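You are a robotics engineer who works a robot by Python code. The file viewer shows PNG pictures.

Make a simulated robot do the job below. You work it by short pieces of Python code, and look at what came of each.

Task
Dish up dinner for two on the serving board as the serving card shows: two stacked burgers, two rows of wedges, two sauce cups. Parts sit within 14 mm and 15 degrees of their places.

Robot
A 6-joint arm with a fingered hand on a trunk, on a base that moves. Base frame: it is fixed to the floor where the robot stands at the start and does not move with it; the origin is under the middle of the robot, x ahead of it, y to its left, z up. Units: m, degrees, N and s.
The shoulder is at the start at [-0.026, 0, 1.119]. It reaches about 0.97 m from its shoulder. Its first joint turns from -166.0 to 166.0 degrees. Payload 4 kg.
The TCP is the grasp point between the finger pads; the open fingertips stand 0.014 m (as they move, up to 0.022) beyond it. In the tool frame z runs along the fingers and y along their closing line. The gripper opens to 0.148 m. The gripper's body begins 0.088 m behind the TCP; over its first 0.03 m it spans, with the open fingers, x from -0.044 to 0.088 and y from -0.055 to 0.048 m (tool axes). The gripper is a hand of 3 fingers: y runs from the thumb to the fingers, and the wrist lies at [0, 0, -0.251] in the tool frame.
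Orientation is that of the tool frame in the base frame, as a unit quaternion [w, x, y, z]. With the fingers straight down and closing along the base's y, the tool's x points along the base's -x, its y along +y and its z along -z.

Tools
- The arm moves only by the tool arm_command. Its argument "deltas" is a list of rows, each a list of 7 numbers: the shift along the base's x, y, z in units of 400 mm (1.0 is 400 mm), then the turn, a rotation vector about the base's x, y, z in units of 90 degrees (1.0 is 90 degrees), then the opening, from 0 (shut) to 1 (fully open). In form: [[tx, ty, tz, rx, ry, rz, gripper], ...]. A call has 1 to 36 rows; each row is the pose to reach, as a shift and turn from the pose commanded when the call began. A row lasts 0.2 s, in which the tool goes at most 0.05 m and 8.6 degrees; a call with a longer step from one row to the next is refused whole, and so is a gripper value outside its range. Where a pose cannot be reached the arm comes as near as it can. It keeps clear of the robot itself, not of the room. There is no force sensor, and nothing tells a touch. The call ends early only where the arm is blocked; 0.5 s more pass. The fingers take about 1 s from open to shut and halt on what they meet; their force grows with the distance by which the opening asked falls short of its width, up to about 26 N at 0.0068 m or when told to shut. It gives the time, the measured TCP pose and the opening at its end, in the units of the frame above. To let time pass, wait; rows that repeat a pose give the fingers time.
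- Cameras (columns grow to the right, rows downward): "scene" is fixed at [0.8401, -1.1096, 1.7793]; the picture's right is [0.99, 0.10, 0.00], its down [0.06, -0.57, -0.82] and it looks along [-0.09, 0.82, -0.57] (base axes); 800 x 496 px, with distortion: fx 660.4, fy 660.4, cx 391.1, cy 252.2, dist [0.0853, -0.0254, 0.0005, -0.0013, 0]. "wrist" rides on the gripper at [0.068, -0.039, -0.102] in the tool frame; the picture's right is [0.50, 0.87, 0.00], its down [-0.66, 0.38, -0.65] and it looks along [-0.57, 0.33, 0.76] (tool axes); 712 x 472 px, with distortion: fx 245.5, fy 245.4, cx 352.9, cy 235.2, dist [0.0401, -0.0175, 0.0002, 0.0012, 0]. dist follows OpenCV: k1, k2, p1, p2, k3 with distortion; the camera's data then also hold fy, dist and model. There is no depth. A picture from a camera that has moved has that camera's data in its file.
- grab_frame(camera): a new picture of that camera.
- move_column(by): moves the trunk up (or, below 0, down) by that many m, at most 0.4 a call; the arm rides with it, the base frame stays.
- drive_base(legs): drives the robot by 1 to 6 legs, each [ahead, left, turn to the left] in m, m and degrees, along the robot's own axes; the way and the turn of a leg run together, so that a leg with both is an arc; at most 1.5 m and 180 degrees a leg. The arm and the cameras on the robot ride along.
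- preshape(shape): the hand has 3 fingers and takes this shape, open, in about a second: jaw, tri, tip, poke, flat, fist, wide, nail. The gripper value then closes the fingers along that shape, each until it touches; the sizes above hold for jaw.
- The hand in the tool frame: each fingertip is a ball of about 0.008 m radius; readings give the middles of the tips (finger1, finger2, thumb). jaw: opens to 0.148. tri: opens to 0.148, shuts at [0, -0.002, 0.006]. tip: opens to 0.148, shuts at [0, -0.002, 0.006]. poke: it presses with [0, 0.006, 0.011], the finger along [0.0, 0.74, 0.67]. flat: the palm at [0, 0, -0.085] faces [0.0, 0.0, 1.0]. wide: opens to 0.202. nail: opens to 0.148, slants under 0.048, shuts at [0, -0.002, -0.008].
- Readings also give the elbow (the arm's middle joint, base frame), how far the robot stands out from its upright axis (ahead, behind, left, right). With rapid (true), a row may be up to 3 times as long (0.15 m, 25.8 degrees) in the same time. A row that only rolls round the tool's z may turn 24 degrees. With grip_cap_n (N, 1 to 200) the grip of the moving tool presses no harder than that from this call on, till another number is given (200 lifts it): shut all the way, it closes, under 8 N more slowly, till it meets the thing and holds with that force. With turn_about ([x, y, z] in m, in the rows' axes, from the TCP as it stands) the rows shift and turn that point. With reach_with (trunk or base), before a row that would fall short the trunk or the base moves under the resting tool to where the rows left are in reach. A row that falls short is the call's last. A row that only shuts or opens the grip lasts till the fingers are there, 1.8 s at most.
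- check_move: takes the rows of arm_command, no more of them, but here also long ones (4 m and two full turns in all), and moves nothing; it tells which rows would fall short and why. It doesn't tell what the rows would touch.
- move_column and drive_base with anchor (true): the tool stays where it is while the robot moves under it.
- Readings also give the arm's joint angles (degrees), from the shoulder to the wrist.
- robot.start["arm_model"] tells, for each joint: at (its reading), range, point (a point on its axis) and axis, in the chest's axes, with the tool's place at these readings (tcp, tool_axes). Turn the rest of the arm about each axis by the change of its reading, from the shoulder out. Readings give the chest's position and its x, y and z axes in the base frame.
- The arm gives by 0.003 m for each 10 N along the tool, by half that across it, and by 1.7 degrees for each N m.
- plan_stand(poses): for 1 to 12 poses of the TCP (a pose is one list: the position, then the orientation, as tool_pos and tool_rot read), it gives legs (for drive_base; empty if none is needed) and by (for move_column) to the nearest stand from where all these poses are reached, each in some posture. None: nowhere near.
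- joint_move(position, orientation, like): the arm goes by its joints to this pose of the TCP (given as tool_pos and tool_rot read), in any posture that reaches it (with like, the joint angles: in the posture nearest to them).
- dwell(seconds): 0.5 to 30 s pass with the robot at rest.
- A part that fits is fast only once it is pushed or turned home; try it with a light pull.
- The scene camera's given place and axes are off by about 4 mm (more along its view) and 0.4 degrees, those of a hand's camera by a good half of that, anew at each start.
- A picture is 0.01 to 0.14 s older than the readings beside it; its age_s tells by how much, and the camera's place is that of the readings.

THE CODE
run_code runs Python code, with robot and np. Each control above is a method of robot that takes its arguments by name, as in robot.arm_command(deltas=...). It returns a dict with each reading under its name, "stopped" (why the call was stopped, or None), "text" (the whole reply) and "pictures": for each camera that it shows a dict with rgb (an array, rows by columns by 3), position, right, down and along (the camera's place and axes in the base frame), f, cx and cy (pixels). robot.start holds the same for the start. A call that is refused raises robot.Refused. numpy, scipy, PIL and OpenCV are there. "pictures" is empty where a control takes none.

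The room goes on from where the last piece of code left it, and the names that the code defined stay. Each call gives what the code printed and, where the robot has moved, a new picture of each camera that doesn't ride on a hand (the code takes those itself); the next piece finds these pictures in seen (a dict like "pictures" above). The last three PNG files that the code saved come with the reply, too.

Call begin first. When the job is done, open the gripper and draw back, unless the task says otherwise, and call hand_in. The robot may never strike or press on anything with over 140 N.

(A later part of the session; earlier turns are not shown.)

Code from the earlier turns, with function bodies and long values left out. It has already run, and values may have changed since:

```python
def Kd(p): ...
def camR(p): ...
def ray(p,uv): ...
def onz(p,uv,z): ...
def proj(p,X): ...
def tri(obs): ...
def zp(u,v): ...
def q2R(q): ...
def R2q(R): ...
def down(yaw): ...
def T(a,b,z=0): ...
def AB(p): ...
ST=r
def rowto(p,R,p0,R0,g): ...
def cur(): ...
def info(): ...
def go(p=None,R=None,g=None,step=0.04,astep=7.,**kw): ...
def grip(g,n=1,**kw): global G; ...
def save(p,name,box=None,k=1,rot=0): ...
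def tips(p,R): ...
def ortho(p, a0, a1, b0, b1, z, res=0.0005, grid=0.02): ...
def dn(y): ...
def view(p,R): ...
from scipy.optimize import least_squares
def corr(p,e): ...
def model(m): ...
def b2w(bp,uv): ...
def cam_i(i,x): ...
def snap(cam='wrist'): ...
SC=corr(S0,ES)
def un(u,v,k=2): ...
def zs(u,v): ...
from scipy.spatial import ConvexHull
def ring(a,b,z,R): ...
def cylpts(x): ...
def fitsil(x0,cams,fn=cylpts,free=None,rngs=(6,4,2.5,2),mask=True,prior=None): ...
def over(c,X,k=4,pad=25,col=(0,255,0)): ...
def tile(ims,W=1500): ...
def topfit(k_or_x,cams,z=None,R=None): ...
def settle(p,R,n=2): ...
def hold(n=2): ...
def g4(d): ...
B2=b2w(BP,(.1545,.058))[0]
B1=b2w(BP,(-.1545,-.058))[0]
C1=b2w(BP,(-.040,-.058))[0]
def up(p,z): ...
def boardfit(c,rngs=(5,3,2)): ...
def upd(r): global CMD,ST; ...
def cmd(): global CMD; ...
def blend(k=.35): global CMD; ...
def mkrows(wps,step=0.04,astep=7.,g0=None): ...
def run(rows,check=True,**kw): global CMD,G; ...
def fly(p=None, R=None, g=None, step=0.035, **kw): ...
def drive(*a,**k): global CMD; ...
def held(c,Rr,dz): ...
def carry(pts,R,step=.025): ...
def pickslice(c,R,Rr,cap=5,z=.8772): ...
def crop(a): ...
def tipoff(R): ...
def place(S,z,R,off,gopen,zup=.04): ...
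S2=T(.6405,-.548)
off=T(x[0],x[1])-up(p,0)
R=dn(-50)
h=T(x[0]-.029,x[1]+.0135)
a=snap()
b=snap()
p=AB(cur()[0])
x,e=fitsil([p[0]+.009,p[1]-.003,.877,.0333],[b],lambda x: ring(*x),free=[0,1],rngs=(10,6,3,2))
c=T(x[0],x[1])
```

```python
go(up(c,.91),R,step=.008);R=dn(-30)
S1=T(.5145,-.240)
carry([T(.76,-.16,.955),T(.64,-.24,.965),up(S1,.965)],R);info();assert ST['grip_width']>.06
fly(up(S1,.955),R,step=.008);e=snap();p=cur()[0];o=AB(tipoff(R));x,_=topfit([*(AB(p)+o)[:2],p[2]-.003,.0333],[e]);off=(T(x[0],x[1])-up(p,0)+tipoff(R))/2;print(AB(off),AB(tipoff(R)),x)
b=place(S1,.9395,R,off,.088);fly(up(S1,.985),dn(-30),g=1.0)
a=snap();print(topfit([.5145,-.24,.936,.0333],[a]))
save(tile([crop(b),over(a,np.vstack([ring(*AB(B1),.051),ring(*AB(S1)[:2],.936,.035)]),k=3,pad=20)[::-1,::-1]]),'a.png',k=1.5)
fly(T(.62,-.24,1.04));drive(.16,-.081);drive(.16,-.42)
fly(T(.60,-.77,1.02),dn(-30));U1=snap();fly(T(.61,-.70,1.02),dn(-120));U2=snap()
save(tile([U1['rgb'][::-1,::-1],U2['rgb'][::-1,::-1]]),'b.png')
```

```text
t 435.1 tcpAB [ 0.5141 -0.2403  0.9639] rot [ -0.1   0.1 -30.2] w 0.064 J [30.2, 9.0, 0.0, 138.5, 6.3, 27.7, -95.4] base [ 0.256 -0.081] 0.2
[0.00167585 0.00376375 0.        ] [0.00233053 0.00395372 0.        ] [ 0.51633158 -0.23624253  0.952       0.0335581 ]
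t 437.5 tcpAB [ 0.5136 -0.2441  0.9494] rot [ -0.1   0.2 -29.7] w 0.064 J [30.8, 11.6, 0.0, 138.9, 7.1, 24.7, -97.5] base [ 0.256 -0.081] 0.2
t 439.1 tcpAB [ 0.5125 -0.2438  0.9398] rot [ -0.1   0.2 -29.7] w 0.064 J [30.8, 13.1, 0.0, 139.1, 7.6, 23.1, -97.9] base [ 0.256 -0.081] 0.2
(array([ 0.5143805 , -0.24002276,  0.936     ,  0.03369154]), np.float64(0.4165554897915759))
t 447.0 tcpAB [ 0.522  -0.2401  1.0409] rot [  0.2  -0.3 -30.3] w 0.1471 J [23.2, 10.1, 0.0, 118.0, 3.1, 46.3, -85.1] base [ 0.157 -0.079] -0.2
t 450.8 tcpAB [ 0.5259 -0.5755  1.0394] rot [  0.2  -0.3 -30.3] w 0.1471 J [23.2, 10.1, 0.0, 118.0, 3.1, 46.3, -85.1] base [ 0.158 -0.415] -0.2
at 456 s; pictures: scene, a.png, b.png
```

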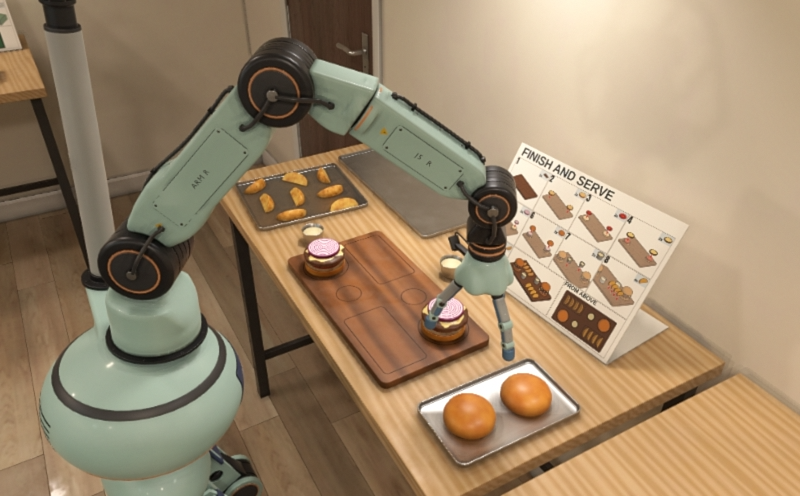

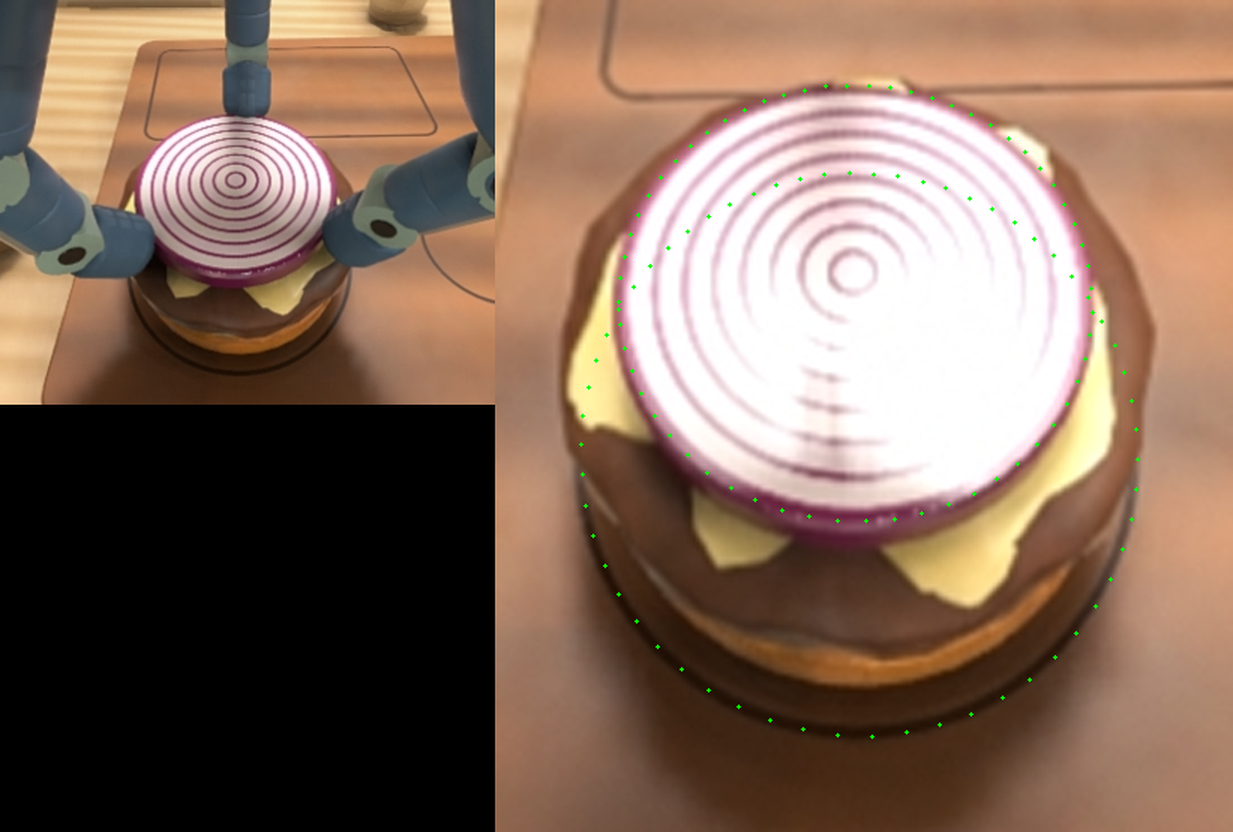

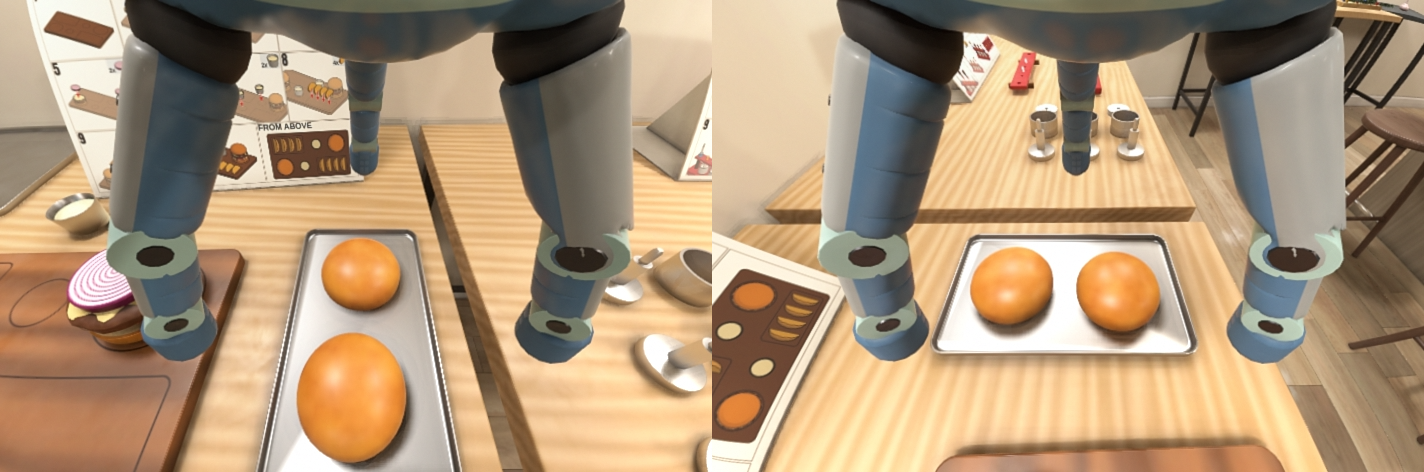

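```python
def dome(x):
    a,b,R,z1,H=x
    return np.vstack([ring(a,b,z1+H*np.sin(t),R*np.cos(t)**.85+1e-4) for t in np.linspace(0,1.5,12)]+[ring(a,b,.869,R-.003)])
sc=snap('scene');ims=[];TOP={}
for k,x0 in dict(top1=[.556,-.765,.045,.878,.028],top2=[.672,-.773,.045,.878,.028]).items():
    x,e=fitsil(x0,[U1,U2,SC],dome,rngs=(8,5,3,2));TOP[k]=x;print(k,np.round(x,4),e)
    for c_ in (U1,U2,SC):
        X=dome(x);X=X[ConvexHull(proj(c_,X)).vertices];ims.append(over(c_,X,k=3,pad=10))
save(tile(ims),'a.png');save(ortho(U2,.46,.78,-.88,-.66,.876),'b.png',k=1.4)
```

```text
top1 [ 0.5615 -0.7585  0.0463  0.8725  0.0313] 0.3680024702355504
top2 [ 0.6798 -0.765   0.0462  0.8718  0.0327] 0.3399201728087488
at 456 s; pictures: a.png, b.png
```

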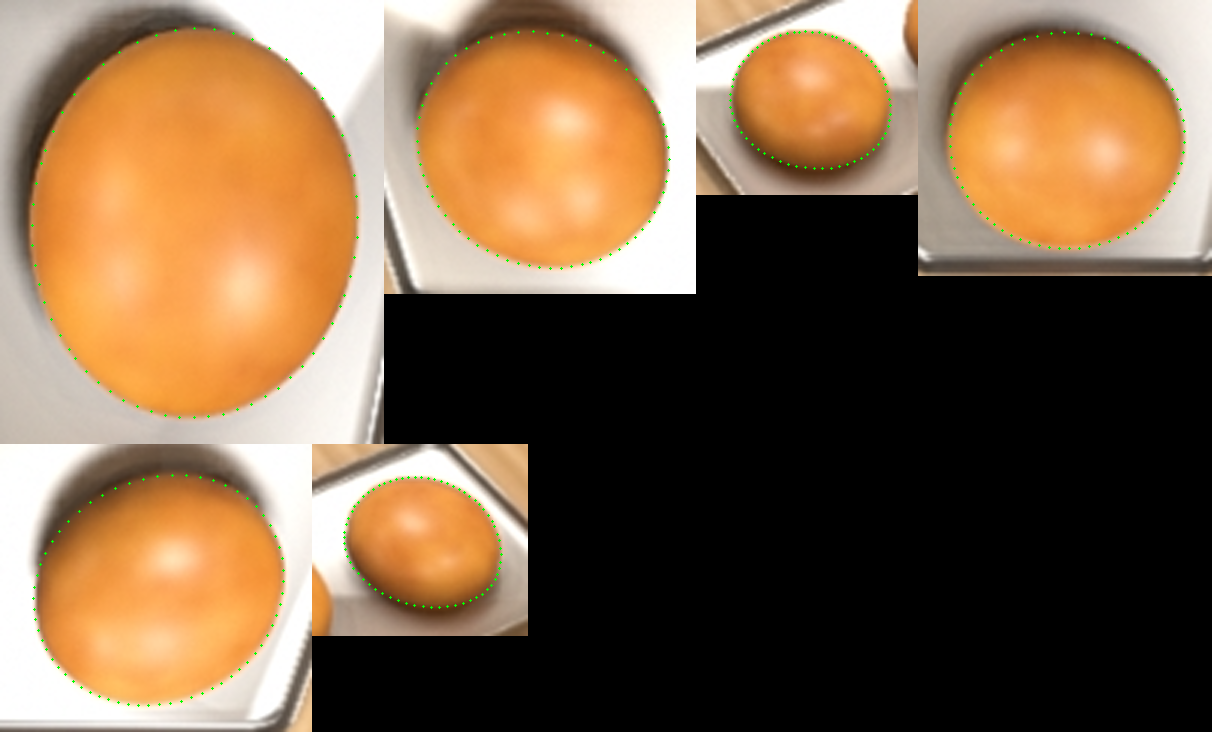

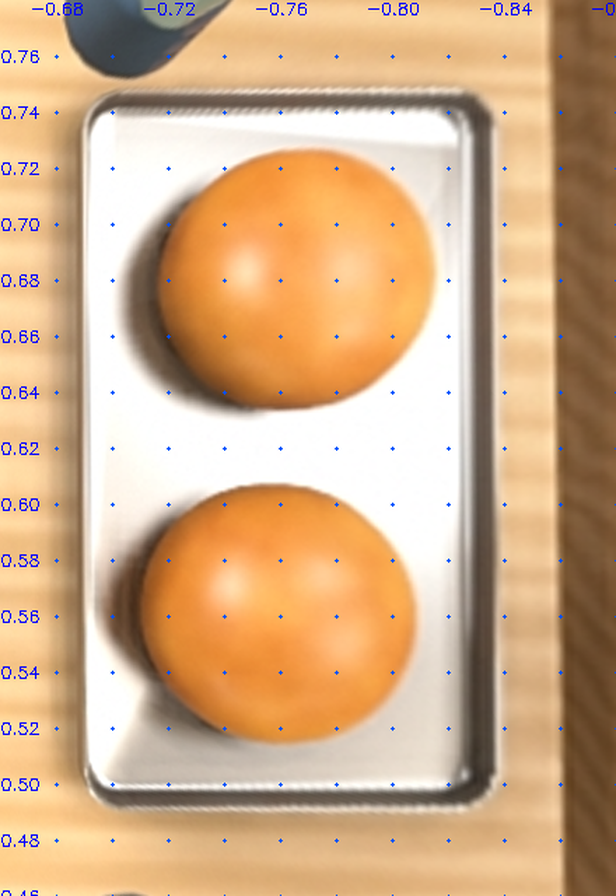

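```python
def picktop(c,R,z=.8788):
    fly(up(c,.96),R,g=g4(.106));fly(up(c,.92),R,step=.015);fly(up(c,.90),R,step=.01);info()
    go(up(c,z),R,step=.005);hold(2);info();print(ST['fingertips']);a=snap()
    grip(0,n=1,grip_cap_n=6);hold(3);info();print(ST['fingertips']);b=snap();zg=cur()[0][2]
    go(up(c,.888),R,step=.004);hold();upd(robot.dwell(seconds=2));info();print(ST['fingertips']);d=snap()
    save(tile([crop(a),crop(b),crop(d)]),'b.png',k=1.5);return zg
R=dn(-15);c=T(*TOP['top1'][:2]);fly(up(c,1.02),R);zg=picktop(c,R)
```

```text
t 465.0 tcpAB [ 0.5616 -0.7579  0.8996] rot [  0.1   0.2 -15.1] w 0.1054 J [39.3, 40.1, 0.0, 95.3, 5.8, 40.3, -118.6] base [ 0.157 -0.415] -0.2
t 466.8 tcpAB [ 0.5618 -0.7585  0.8793] rot [  0.1   0.2 -15.1] w 0.1055 J [39.1, 42.3, 0.0, 95.2, 6.0, 38.2, -118.8] base [ 0.157 -0.415] -0.2
[[0.0532, 0.0299, 0.0062], [-0.053, 0.0314, 0.0061], [-0.0001, -0.0615, 0.0057]]
t 469.2 tcpAB [ 0.5618 -0.7585  0.8795] rot [  0.    0.  -15.1] w 0.0856 J [39.1, 42.3, 0.0, 95.2, 6.0, 38.2, -118.8] base [ 0.157 -0.415] -0.2
[[0.0409, 0.0243, 0.0058], [-0.0423, 0.0236, 0.0056], [0.0005, -0.0531, 0.0063]]
t 472.7 tcpAB [ 0.5618 -0.7592  0.8885] rot [  0.1   0.2 -15.1] w 0.0856 J [39.3, 41.3, 0.0, 95.2, 5.9, 39.2, -118.8] base [ 0.157 -0.415] -0.2
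[[0.0409, 0.0243, 0.0058], [-0.0412, 0.0248, 0.0056], [0.0005, -0.0531, 0.0063]]
at 473 s; pictures: scene, b.png
```

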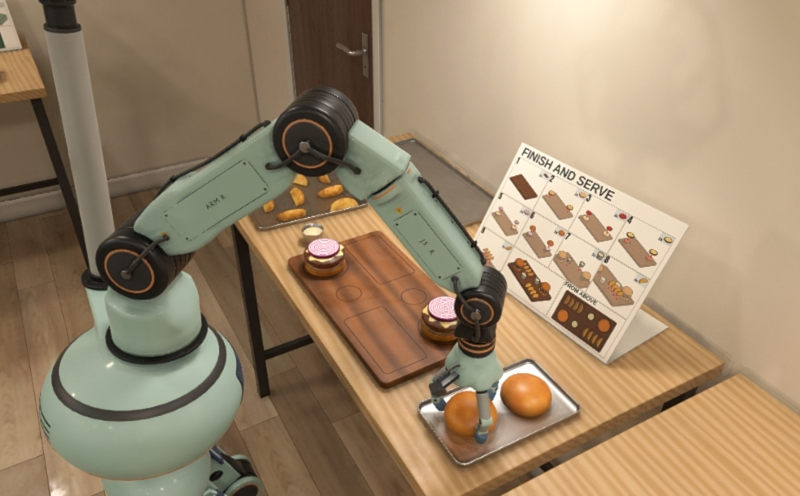

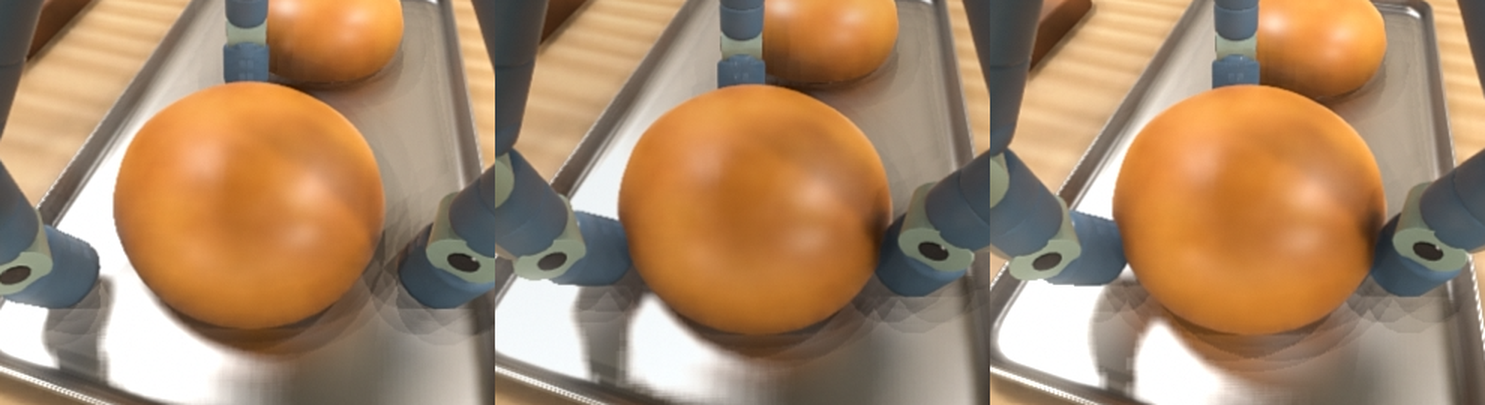

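```python
def topoff(R):
    e=snap();p=cur()[0];o=tipoff(R);q=AB(p+o);dz=p[2]-zg
    fn=lambda x: dome(x[:5])+[0,0,x[5]]
    x,er=fitsil([q[0],q[1],.0462,.872,.032,dz],[e],fn,free=[0,1],rngs=(5,3,2),mask=False)
    ov=T(x[0],x[1])-up(p,0);print('off',np.round(AB(o),4),np.round(AB(ov),4),round(er,2));return (o+ov)/2
go(up(c,.92),R,step=.008)
carry([T(.54,-.68,.965),T(.52,-.40,.975),up(S1,.975)],R);info();assert ST['grip_width']>.075
fly(up(S1,.962),R,step=.008);off=topoff(R)
b=place(S1,zg+.068,R,off,.108,zup=.055);fly(up(S1,1.02),dn(-30),g=1.0)
a=snap()
save(tile([crop(b),over(a,np.vstack([ring(*AB(B1),.051),ring(*AB(S1)[:2],.942,.046)]),k=3,pad=20)[::-1,::-1]]),'a.png',k=1.5)
```

```text
t 479.5 tcpAB [ 0.515  -0.2399  0.9767] rot [ -0.1  -0.2 -15.2] w 0.0855 J [-26.2, 16.9, 0.0, 121.5, -4.6, 36.3, -45.3] base [ 0.157 -0.415] -0.2
off [-0.0008 -0.0034  0.    ] [-0.0011 -0.0041  0.    ] 0.4
t 481.8 tcpAB [ 0.5153 -0.237   0.9557] rot [ -0.1  -0.2 -15.2] w 0.0855 J [-26.4, 19.5, 0.0, 121.8, -5.0, 33.5, -44.6] base [ 0.157 -0.415] -0.2
t 483.2 tcpAB [ 0.5163 -0.2366  0.9485] rot [ -0.1  -0.2 -14.7] w 0.0855 J [-26.3, 20.7, 0.0, 121.8, -5.1, 32.3, -45.1] base [ 0.157 -0.415] -0.2
at 489 s; pictures: scene, a.png
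```

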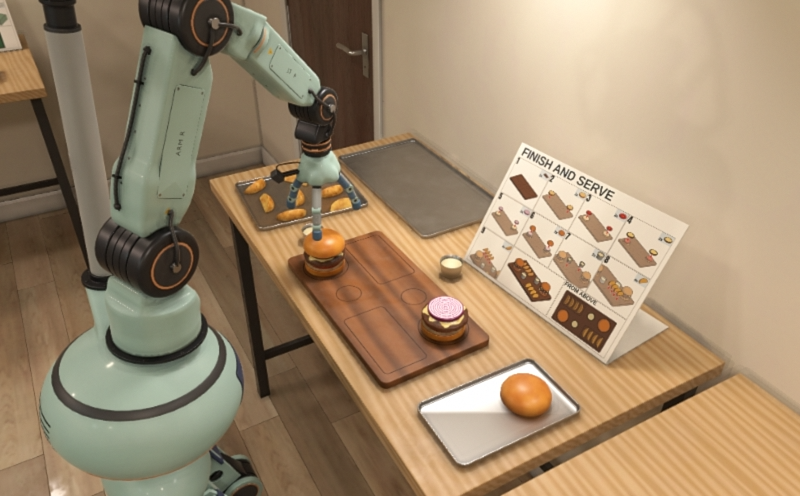

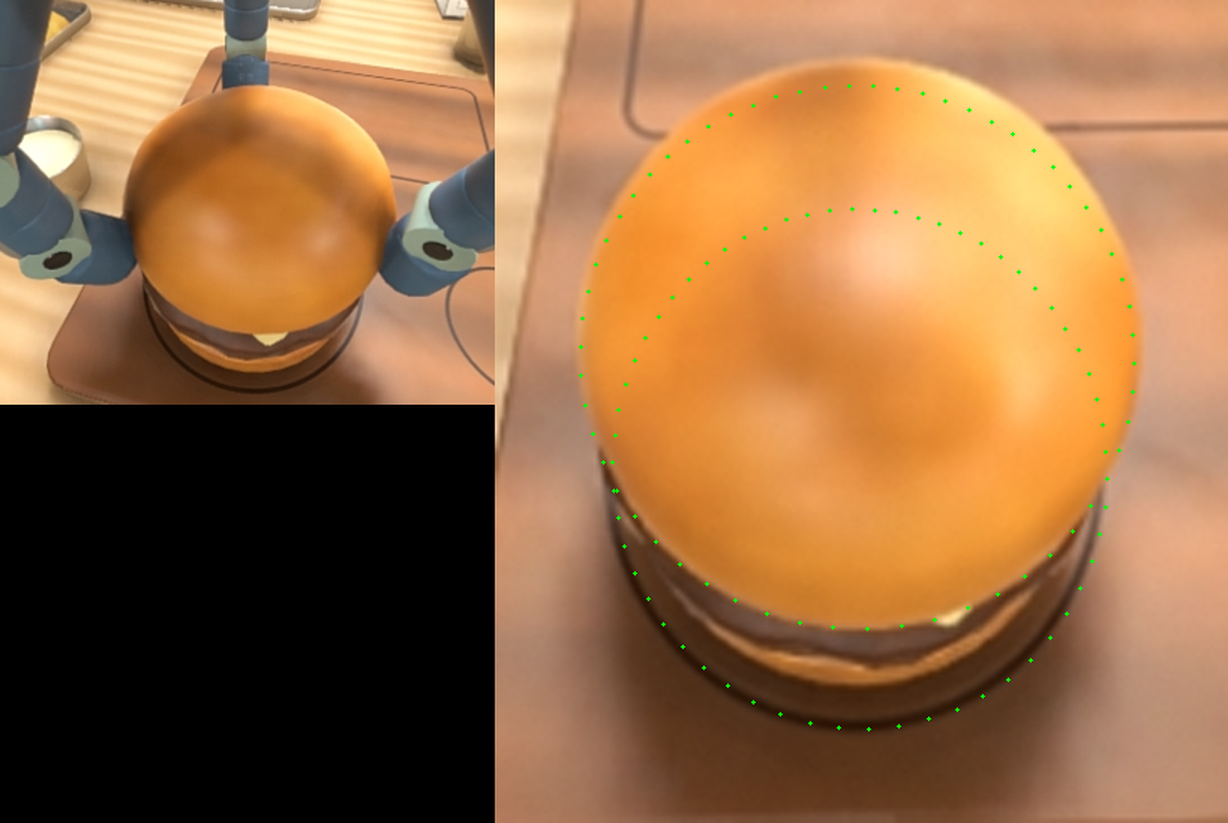

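```python
R=dn(30);fly(T(.62,-.75,1.02),dn(-30));b=snap();x,e=fitsil(TOP['top2'],[b],dome,free=[0,1]);print(x,e)
c=T(*((TOP['top2'][:2]+x[:2])/2));fly(up(c,1.0),R);zg=picktop(c,R)
```

```text
[ 0.67887769 -0.76562987  0.04621947  0.87183441  0.03273896] 0.19736085504808032
t 499.3 tcpAB [ 0.6786 -0.7645  0.8995] rot [ 0.  -0.2 30.1] w 0.1061 J [33.2, 52.6, 0.0, 68.0, 4.0, 54.4, -155.5] base [ 0.157 -0.415] -0.2
t 501.1 tcpAB [ 0.6779 -0.7666  0.8797] rot [ 0.1  0.3 30.1] w 0.1061 J [33.0, 54.9, 0.0, 67.0, 3.9, 53.6, -155.5] base [ 0.157 -0.415] -0.2
[[0.0528, 0.0294, 0.0058], [-0.0515, 0.0312, 0.0064], [0.0005, -0.061, 0.0064]]
t 503.6 tcpAB [ 0.6779 -0.7666  0.8798] rot [ 0.1  0.3 30.1] w 0.0859 J [33.0, 54.8, 0.0, 67.0, 3.9, 53.6, -155.5] base [ 0.157 -0.415] -0.2
[[0.0424, 0.0234, 0.0057], [-0.0417, 0.0241, 0.0062], [-0.0002, -0.0537, 0.0062]]
t 507.1 tcpAB [ 0.6791 -0.7647  0.8895] rot [ 0.1  0.3 30.1] w 0.0859 J [33.1, 54.0, 0.0, 67.1, 3.9, 54.4, -155.4] base [ 0.157 -0.415] -0.2
[[0.0424, 0.0234, 0.0057], [-0.0417, 0.0241, 0.0062], [-0.0002, -0.0537, 0.0062]]
at 507 s; pictures: scene, b.png
```

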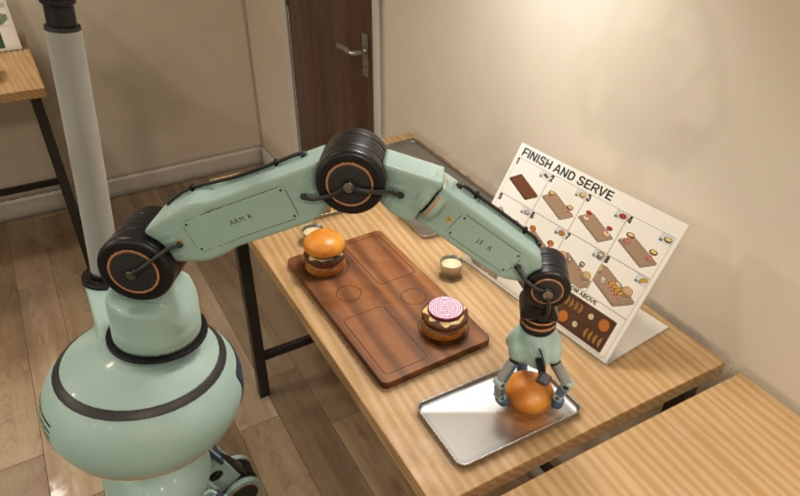

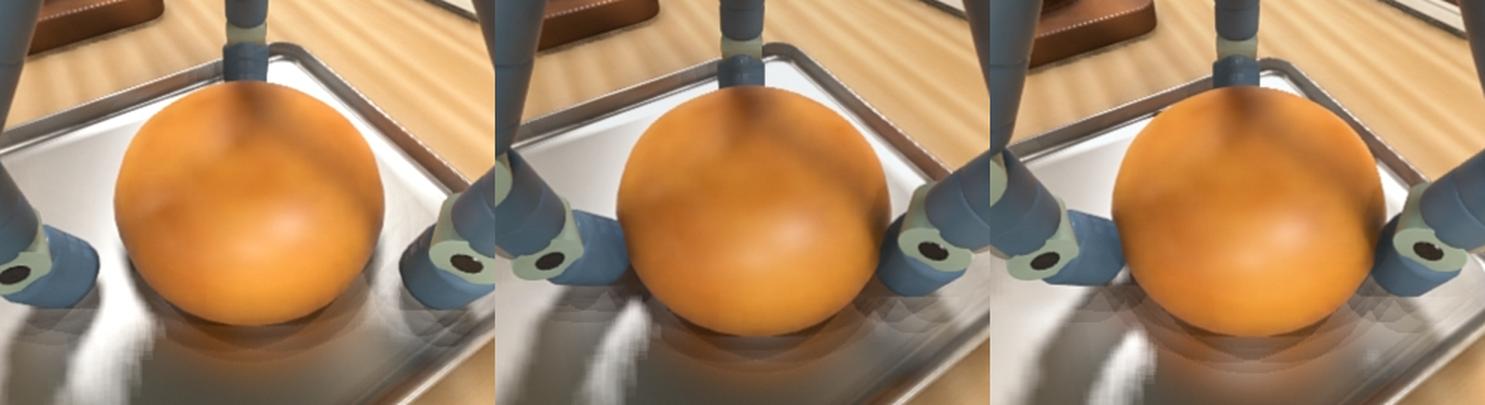

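```python
go(up(c,.92),R,step=.008);S2=T(.641,-.5478)
carry([up(c,.975),up(S2,.975)],R);info();assert ST['grip_width']>.075
fly(up(S2,.962),R,step=.008);off=topoff(R)
b=place(S2,zg+.0675,R,off,.108,zup=.055);fly(up(S2,1.02),dn(-30),g=1.0)
a=snap()
save(tile([crop(b),over(a,np.vstack([ring(*AB(B2),.051),ring(*AB(S2)[:2],.942,.046)]),k=3,pad=20)[::-1,::-1]]),'a.png',k=1.5)
fly(T(.60,-.45,1.05));drive(.17,-.25)
fly(T(.72,-.385,.99),dn(-30));K2=snap();fly(T(.72,-.33,.99),dn(-90));K2b=snap()
fly(T(.60,-.14,1.03),dn(0));fly(T(.54,-.10,1.02),dn(-30));K1=snap();fly(T(.55,-.06,1.0),dn(-120));K1b=snap()
save(tile([k['rgb'][::-1,::-1] for k in (K2,K2b,K1,K1b)]),'b.png')
```

```text
t 512.2 tcpAB [ 0.6413 -0.5492  0.9747] rot [ 0.1  0.3 30.1] w 0.0835 J [15.1, 28.6, 0.0, 99.8, 2.2, 46.3, -136.8] base [ 0.157 -0.415] -0.2
off [ 0.0026 -0.004   0.    ] [ 0.0037 -0.0055  0.    ] 0.9
t 514.8 tcpAB [ 0.638  -0.5431  0.9569] rot [ 0.   0.  30.1] w 0.0831 J [14.5, 29.6, 0.0, 101.8, 2.1, 42.8, -136.2] base [ 0.157 -0.415] -0.2
t 516.6 tcpAB [ 0.6374 -0.5428  0.9515] rot [-0.2 -0.4 30.1] w 0.083 J [14.5, 30.1, 0.0, 101.9, 2.1, 42.1, -136.2] base [ 0.157 -0.415] -0.2
t 526.7 tcpAB [ 0.6102 -0.2801  1.0494] rot [ -0.1  -0.1 -29.8] w 0.1475 J [4.3, 14.6, 0.0, 108.6, 0.6, 51.1, -64.7] base [ 0.171 -0.247] 0.0
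at 541 s; pictures: scene, a.png, b.png
```

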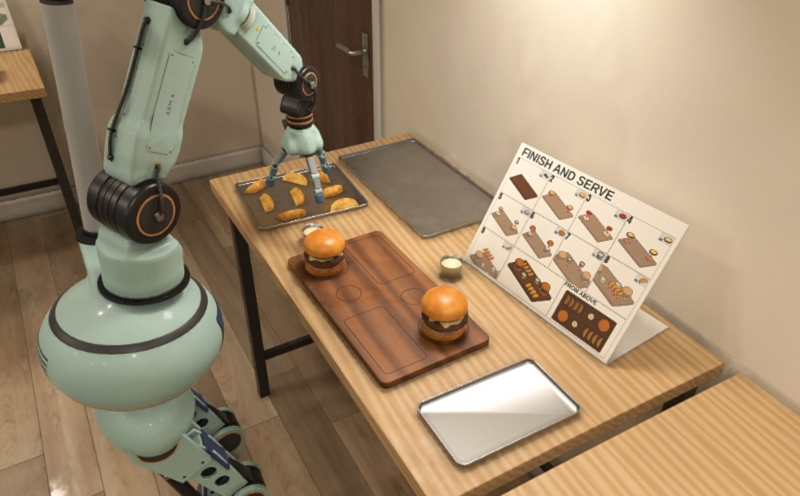

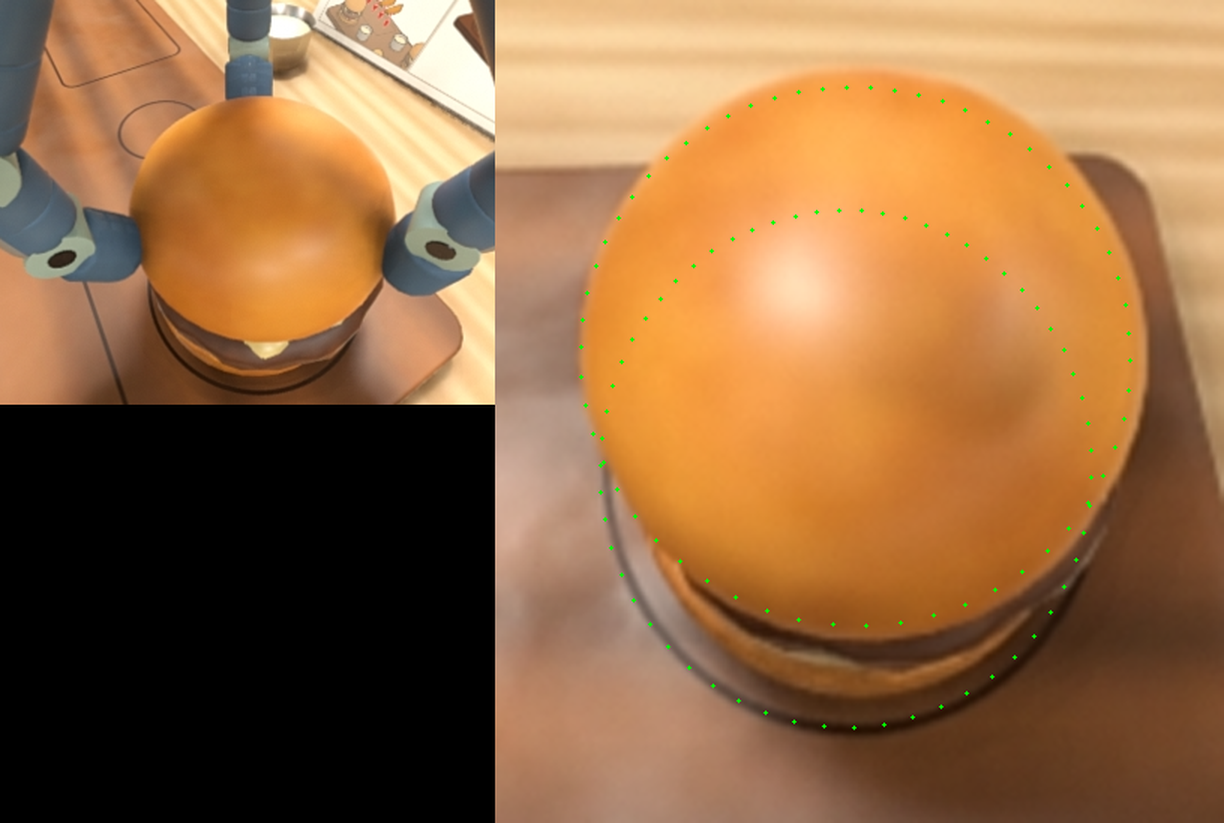

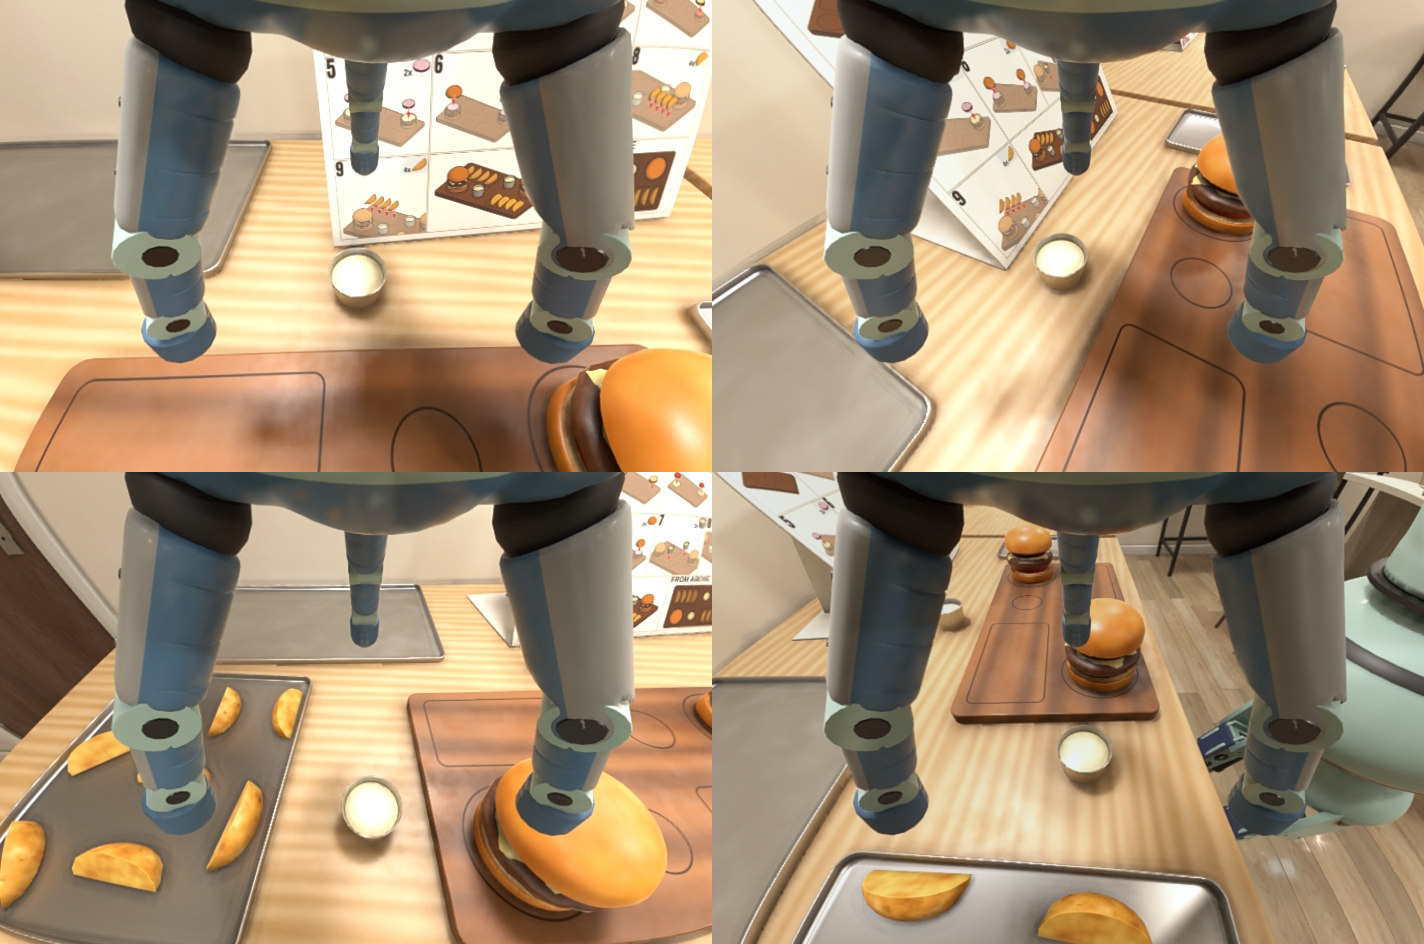

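```python
def cone(x): return np.vstack([ring(x[0],x[1],x[2],x[3]),ring(x[0],x[1],.865,x[4])])
CUP={};ims=[]
for k,x0,cs in (('c2',[.763,-.383,.90,.027,.021],[K2,K2b,SC]),('c1',[.539,-.110,.90,.027,.021],[K1,K1b,SC])):
    x,e=fitsil(x0,cs,cone,rngs=(4,3,2));CUP[k]=x;print(k,np.round(x,4),e)
    for c_ in cs: ims.append(over(c_,cone(x),k=6,pad=8))
save(tile(ims),'a.png')
```

```text
c2 [ 0.7646 -0.3846  0.8995  0.0239  0.0277] 0.7552965099206854
c1 [ 0.5408 -0.1113  0.8911  0.0255  0.0202] 0.48569986041008234
at 541 s; pictures: a.png
```

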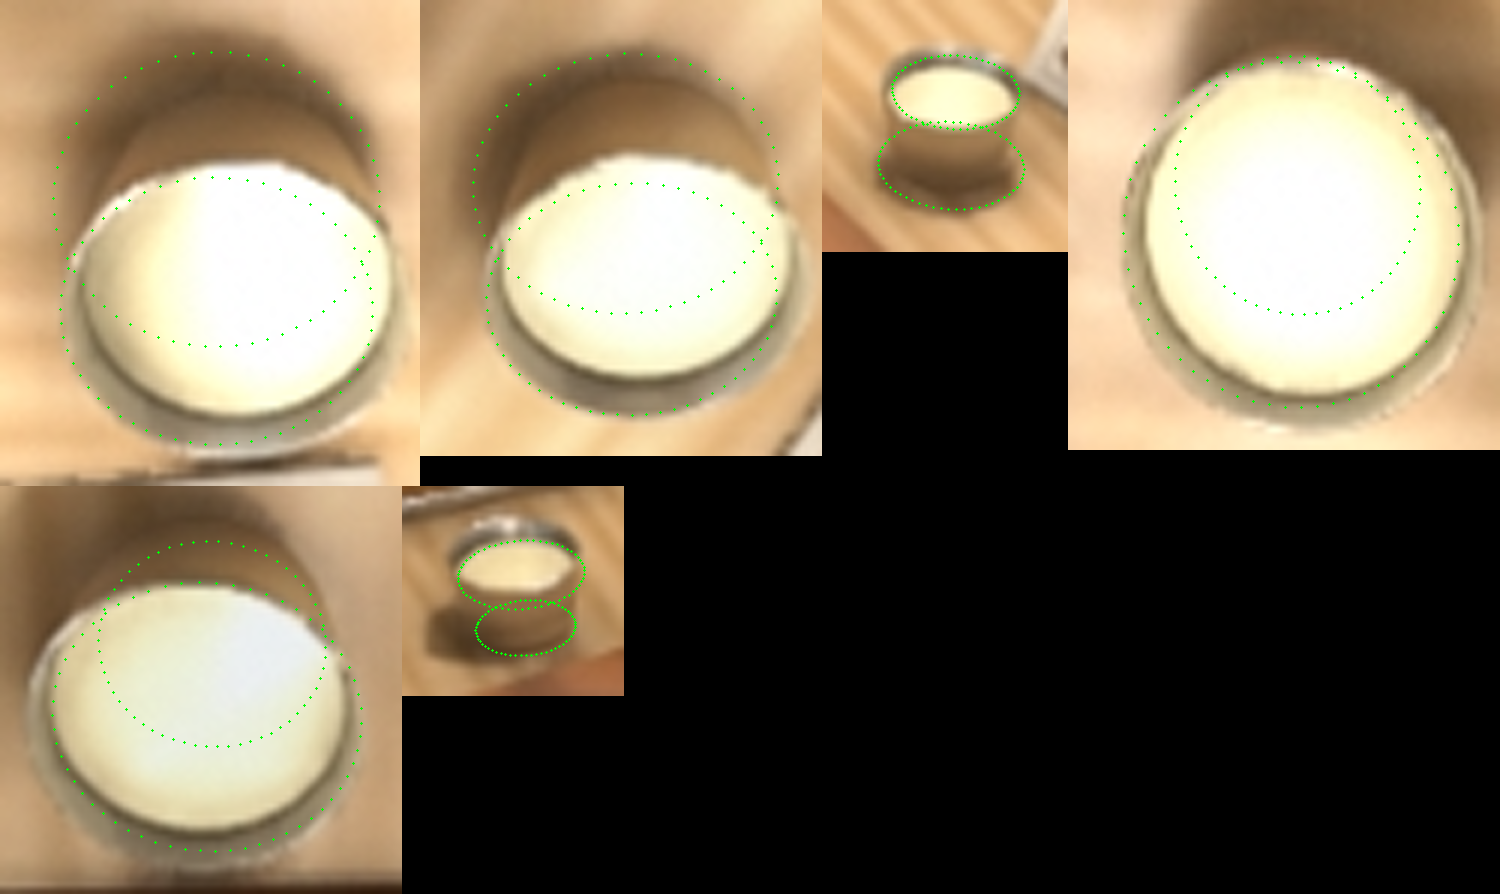

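```python
bb=dict(c2=[(K2,(70,410,160,462)),(K2b,(64,388,152,420)),(SC,(60,203,45,130))],c1=[(K1,(54,416,55,432)),(K1b,(26,358,96,384)),(SC,(45,179,30,109))])
ims=[];CU={}
for k in bb:
    ob=[]
    for c_,(l,r_,t,b_) in bb[k]:
        uv=proj(c_,cone(CUP[k]));u0,v0=np.maximum(uv.min(0).astype(int)-8,0);ob.append((c_,np.array([u0+l/6-.5,v0+t/6-.5,u0+r_/6-.5,v0+b_/6-.5])))
    def res(x):
        return np.concatenate([np.r_[proj(c_,ring(*x)).min(0),proj(c_,ring(*x)).max(0)]-o for c_,o in ob])
    s=least_squares(res,[*CUP[k][:2],.9,.027],x_scale=.001);CU[k]=s.x;print(k,np.round(s.x,4),np.round(s.fun,1))
    for c_,_ in ob: ims.append(over(c_,cone([*s.x,.021]),k=6,pad=8))
save(tile(ims),'a.png')
# card's plane
cA=tri([(K2,(711-333,471-247)),(K2b,(711-(1006-712),471-268)),(SC,(464,260))]);print(AB(cA[0]),cA[1])
```

```text
c2 [ 0.7651 -0.3812  0.8995  0.0266] [-0.9  0.7  0.5 -0.2 -0.2  0.2  0.1 -0.7 -0.1  0.2 -0.4 -0.2]
c1 [ 0.5392 -0.1089  0.8992  0.0267] [ 0.3 -0.2  0.5 -0.8  0.3  0.4  0.8  0.6  0.   0.7 -0.1 -0.4]
[ 0.81907587 -0.35388423  0.866403  ] [array([-1.3,  1.3]), array([ 0.1, -1.2]), array([-0.4,  0. ])]
at 541 s; pictures: a.png
```

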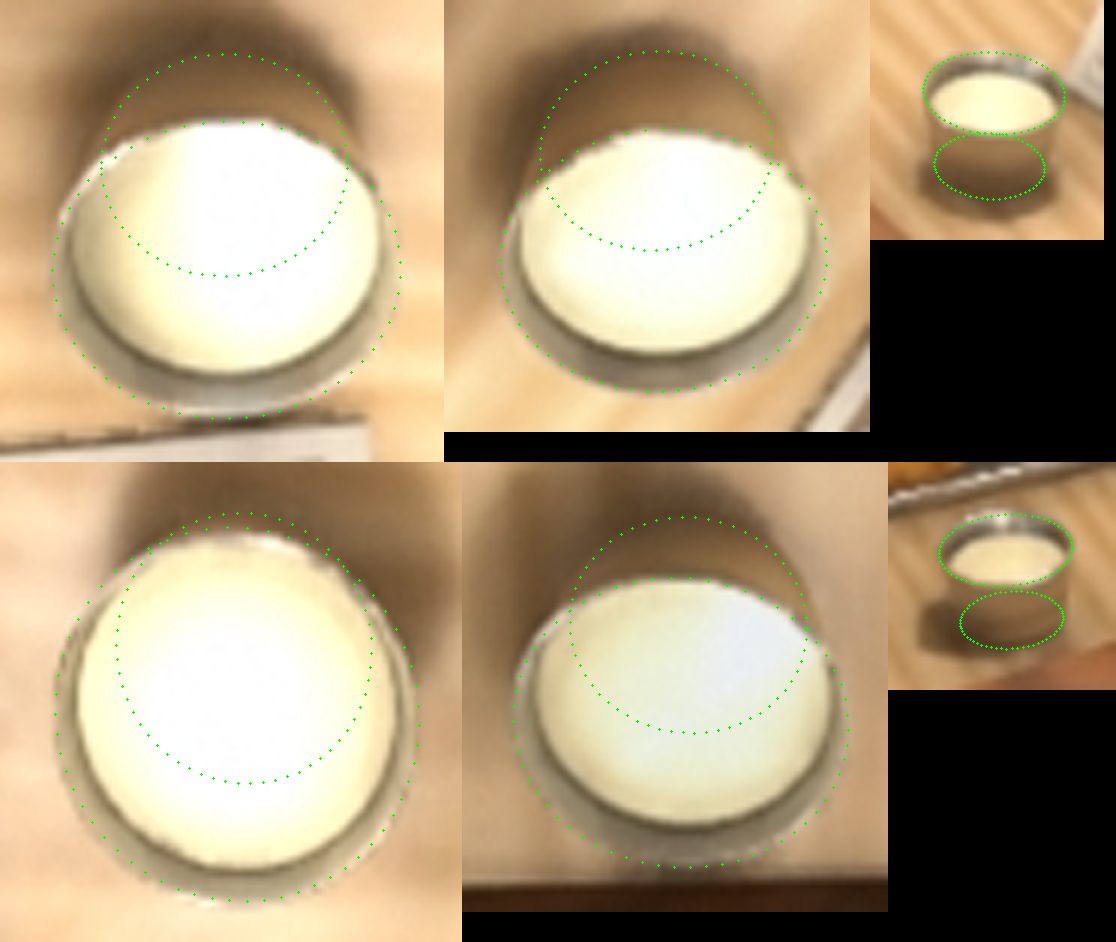

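```python
R=dn(-60);c=T(*CU['c1'][:2])
fly(up(c+T(0,.02),1.02),R,g=g4(.072));fly(up(c,.96),R,step=.02);fly(up(c,.925),R,step=.012);info();a=snap()
go(up(c,.892),R,step=.007);hold(2);info();b=snap()
save(tile([a['rgb'][::-1,::-1],b['rgb'][::-1,::-1]]),'b.png')
```

```text
t 547.1 tcpAB [ 0.5381 -0.1077  0.9255] rot [ -0.3   0.3 -60. ] w 0.0714 J [-20.1, 22.9, 0.0, 123.1, -3.7, 28.7, -6.7] base [ 0.17  -0.251] 0.1
t 549.1 tcpAB [ 0.5389 -0.1078  0.8928] rot [  0.2   0.  -60. ] w 0.0714 J [-20.2, 27.5, 0.0, 123.4, -5.3, 23.6, -4.9] base [ 0.17  -0.251] 0.1
at 549 s; pictures: scene, b.png
```

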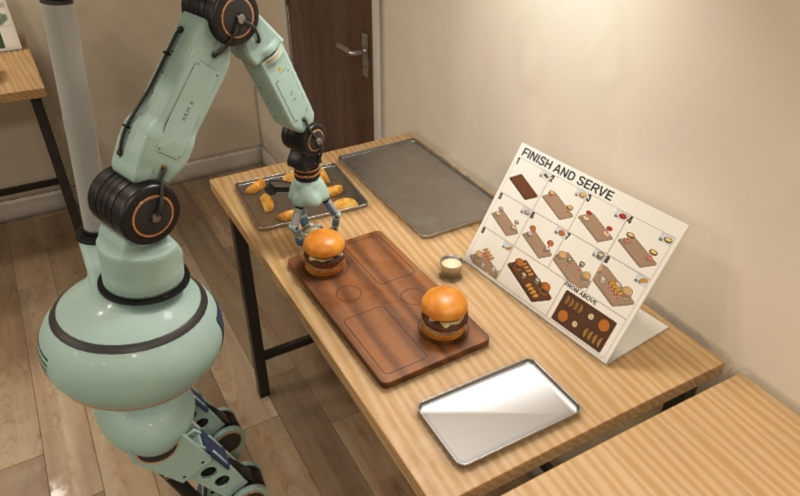

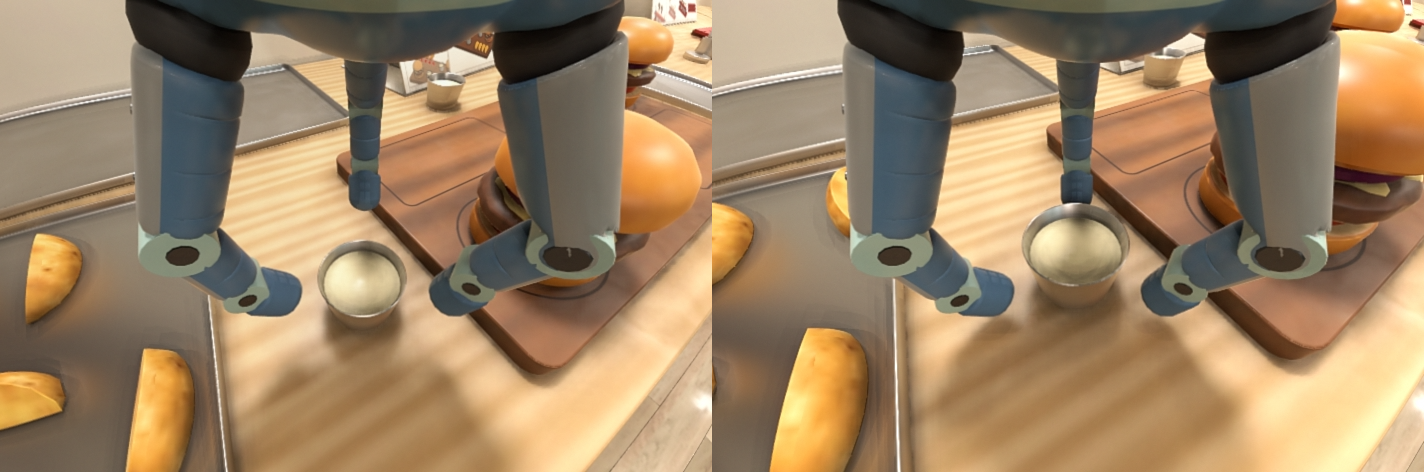

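```python
grip(0,n=1,grip_cap_n=6);hold(3);info();print(ST['fingertips']);zg=cur()[0][2];b=snap()
go(up(c,.905),R,step=.004);hold();upd(robot.dwell(seconds=1.5));info();print(ST['fingertips']);d=snap()
save(tile([crop(b),crop(d)]),'b.png',k=2.2)
```

```text
t 551.5 tcpAB [ 0.5389 -0.1078  0.8926] rot [  0.2   0.  -60. ] w 0.0463 J [-20.2, 27.5, 0.0, 123.4, -5.3, 23.5, -4.9] base [ 0.17  -0.251] 0.1
[[0.0262, 0.0146, 0.006], [-0.0294, 0.0154, 0.006], [0.0001, -0.0301, 0.0062]]
t 554.6 tcpAB [ 0.5392 -0.1086  0.9054] rot [  0.2   0.  -60. ] w 0.0469 J [-20.2, 25.6, 0.0, 123.4, -5.0, 25.3, -5.3] base [ 0.17  -0.251] 0.1
[[0.0262, 0.0146, 0.006], [-0.0289, 0.0163, 0.0058], [0.0001, -0.0301, 0.0062]]
at 555 s; pictures: scene, b.png
```

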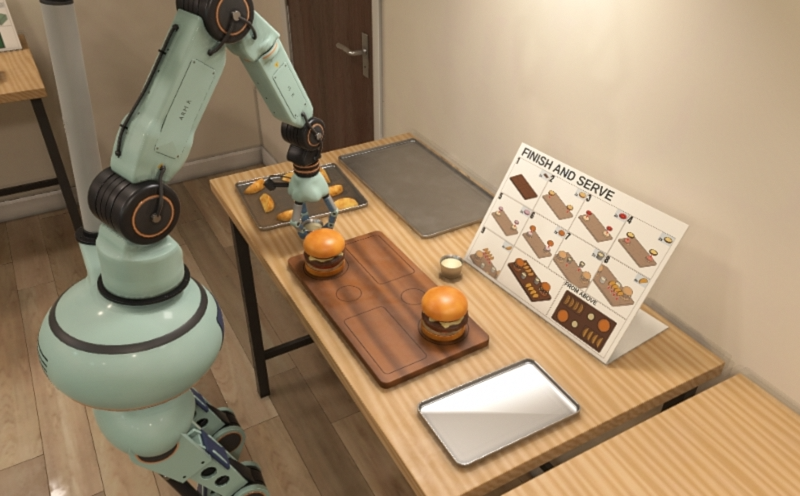

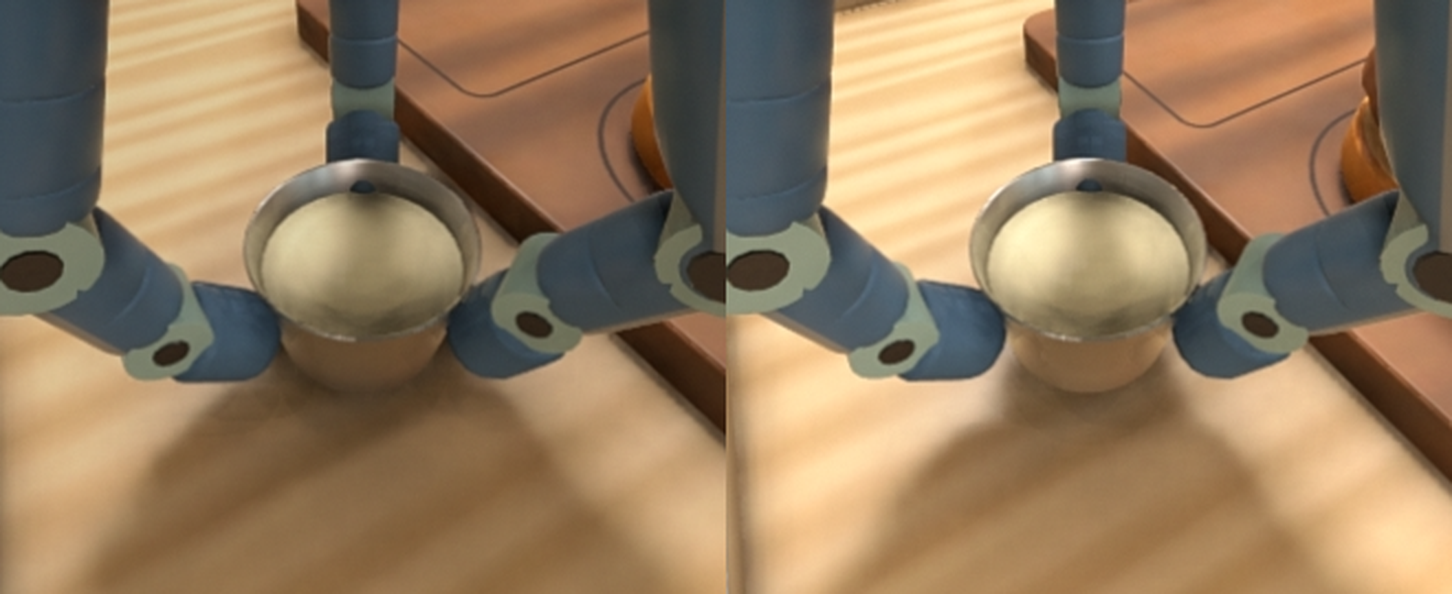

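```python
go(up(c,.96),R,step=.01)
carry([T(.68,-.12,.96),T(.68,-.30,.96)],R,step=.02);R=dn(0)
carry([T(.63,-.385,.96)],R,step=.02);e=snap();boardfit(e)
carry([up(C1+T(0,-.025),.96),up(C1,.945)],R,step=.015);info();off=tipoff(R);print(AB(off));e=snap()
fly(up(C1-off,.92),R,step=.008);info()
for z in (.914,.912,.9105):
    go(up(C1-off,z),R,step=.003);hold(2);print(z,ST['tool_pos'][2])
b=snap();save(tile([e['rgb'][::-1,::-1],over(b,ring(*AB(C1),.027),k=3,pad=50)[::-1,::-1]]),'b.png')
```

```text
board shift mm [-0.5 -0.3] deg 0.1 79 0.28
t 567.2 tcpAB [ 0.5201 -0.357   0.9448] rot [0.  0.4 0.2] w 0.0471 J [16.8, 17.4, 0.0, 128.3, 3.7, 29.0, -110.0] base [ 0.17  -0.251] 0.1
[0.00192036 0.00104947 0.        ]
t 568.8 tcpAB [ 0.5163 -0.3562  0.9202] rot [ 0.1 -0.2  0.1] w 0.0471 J [16.7, 20.6, 0.0, 129.4, 4.2, 24.2, -110.5] base [ 0.17  -0.251] 0.1
0.914 0.9133
0.912 0.9112
0.9105 0.9102
at 573 s; pictures: scene, b.png
```

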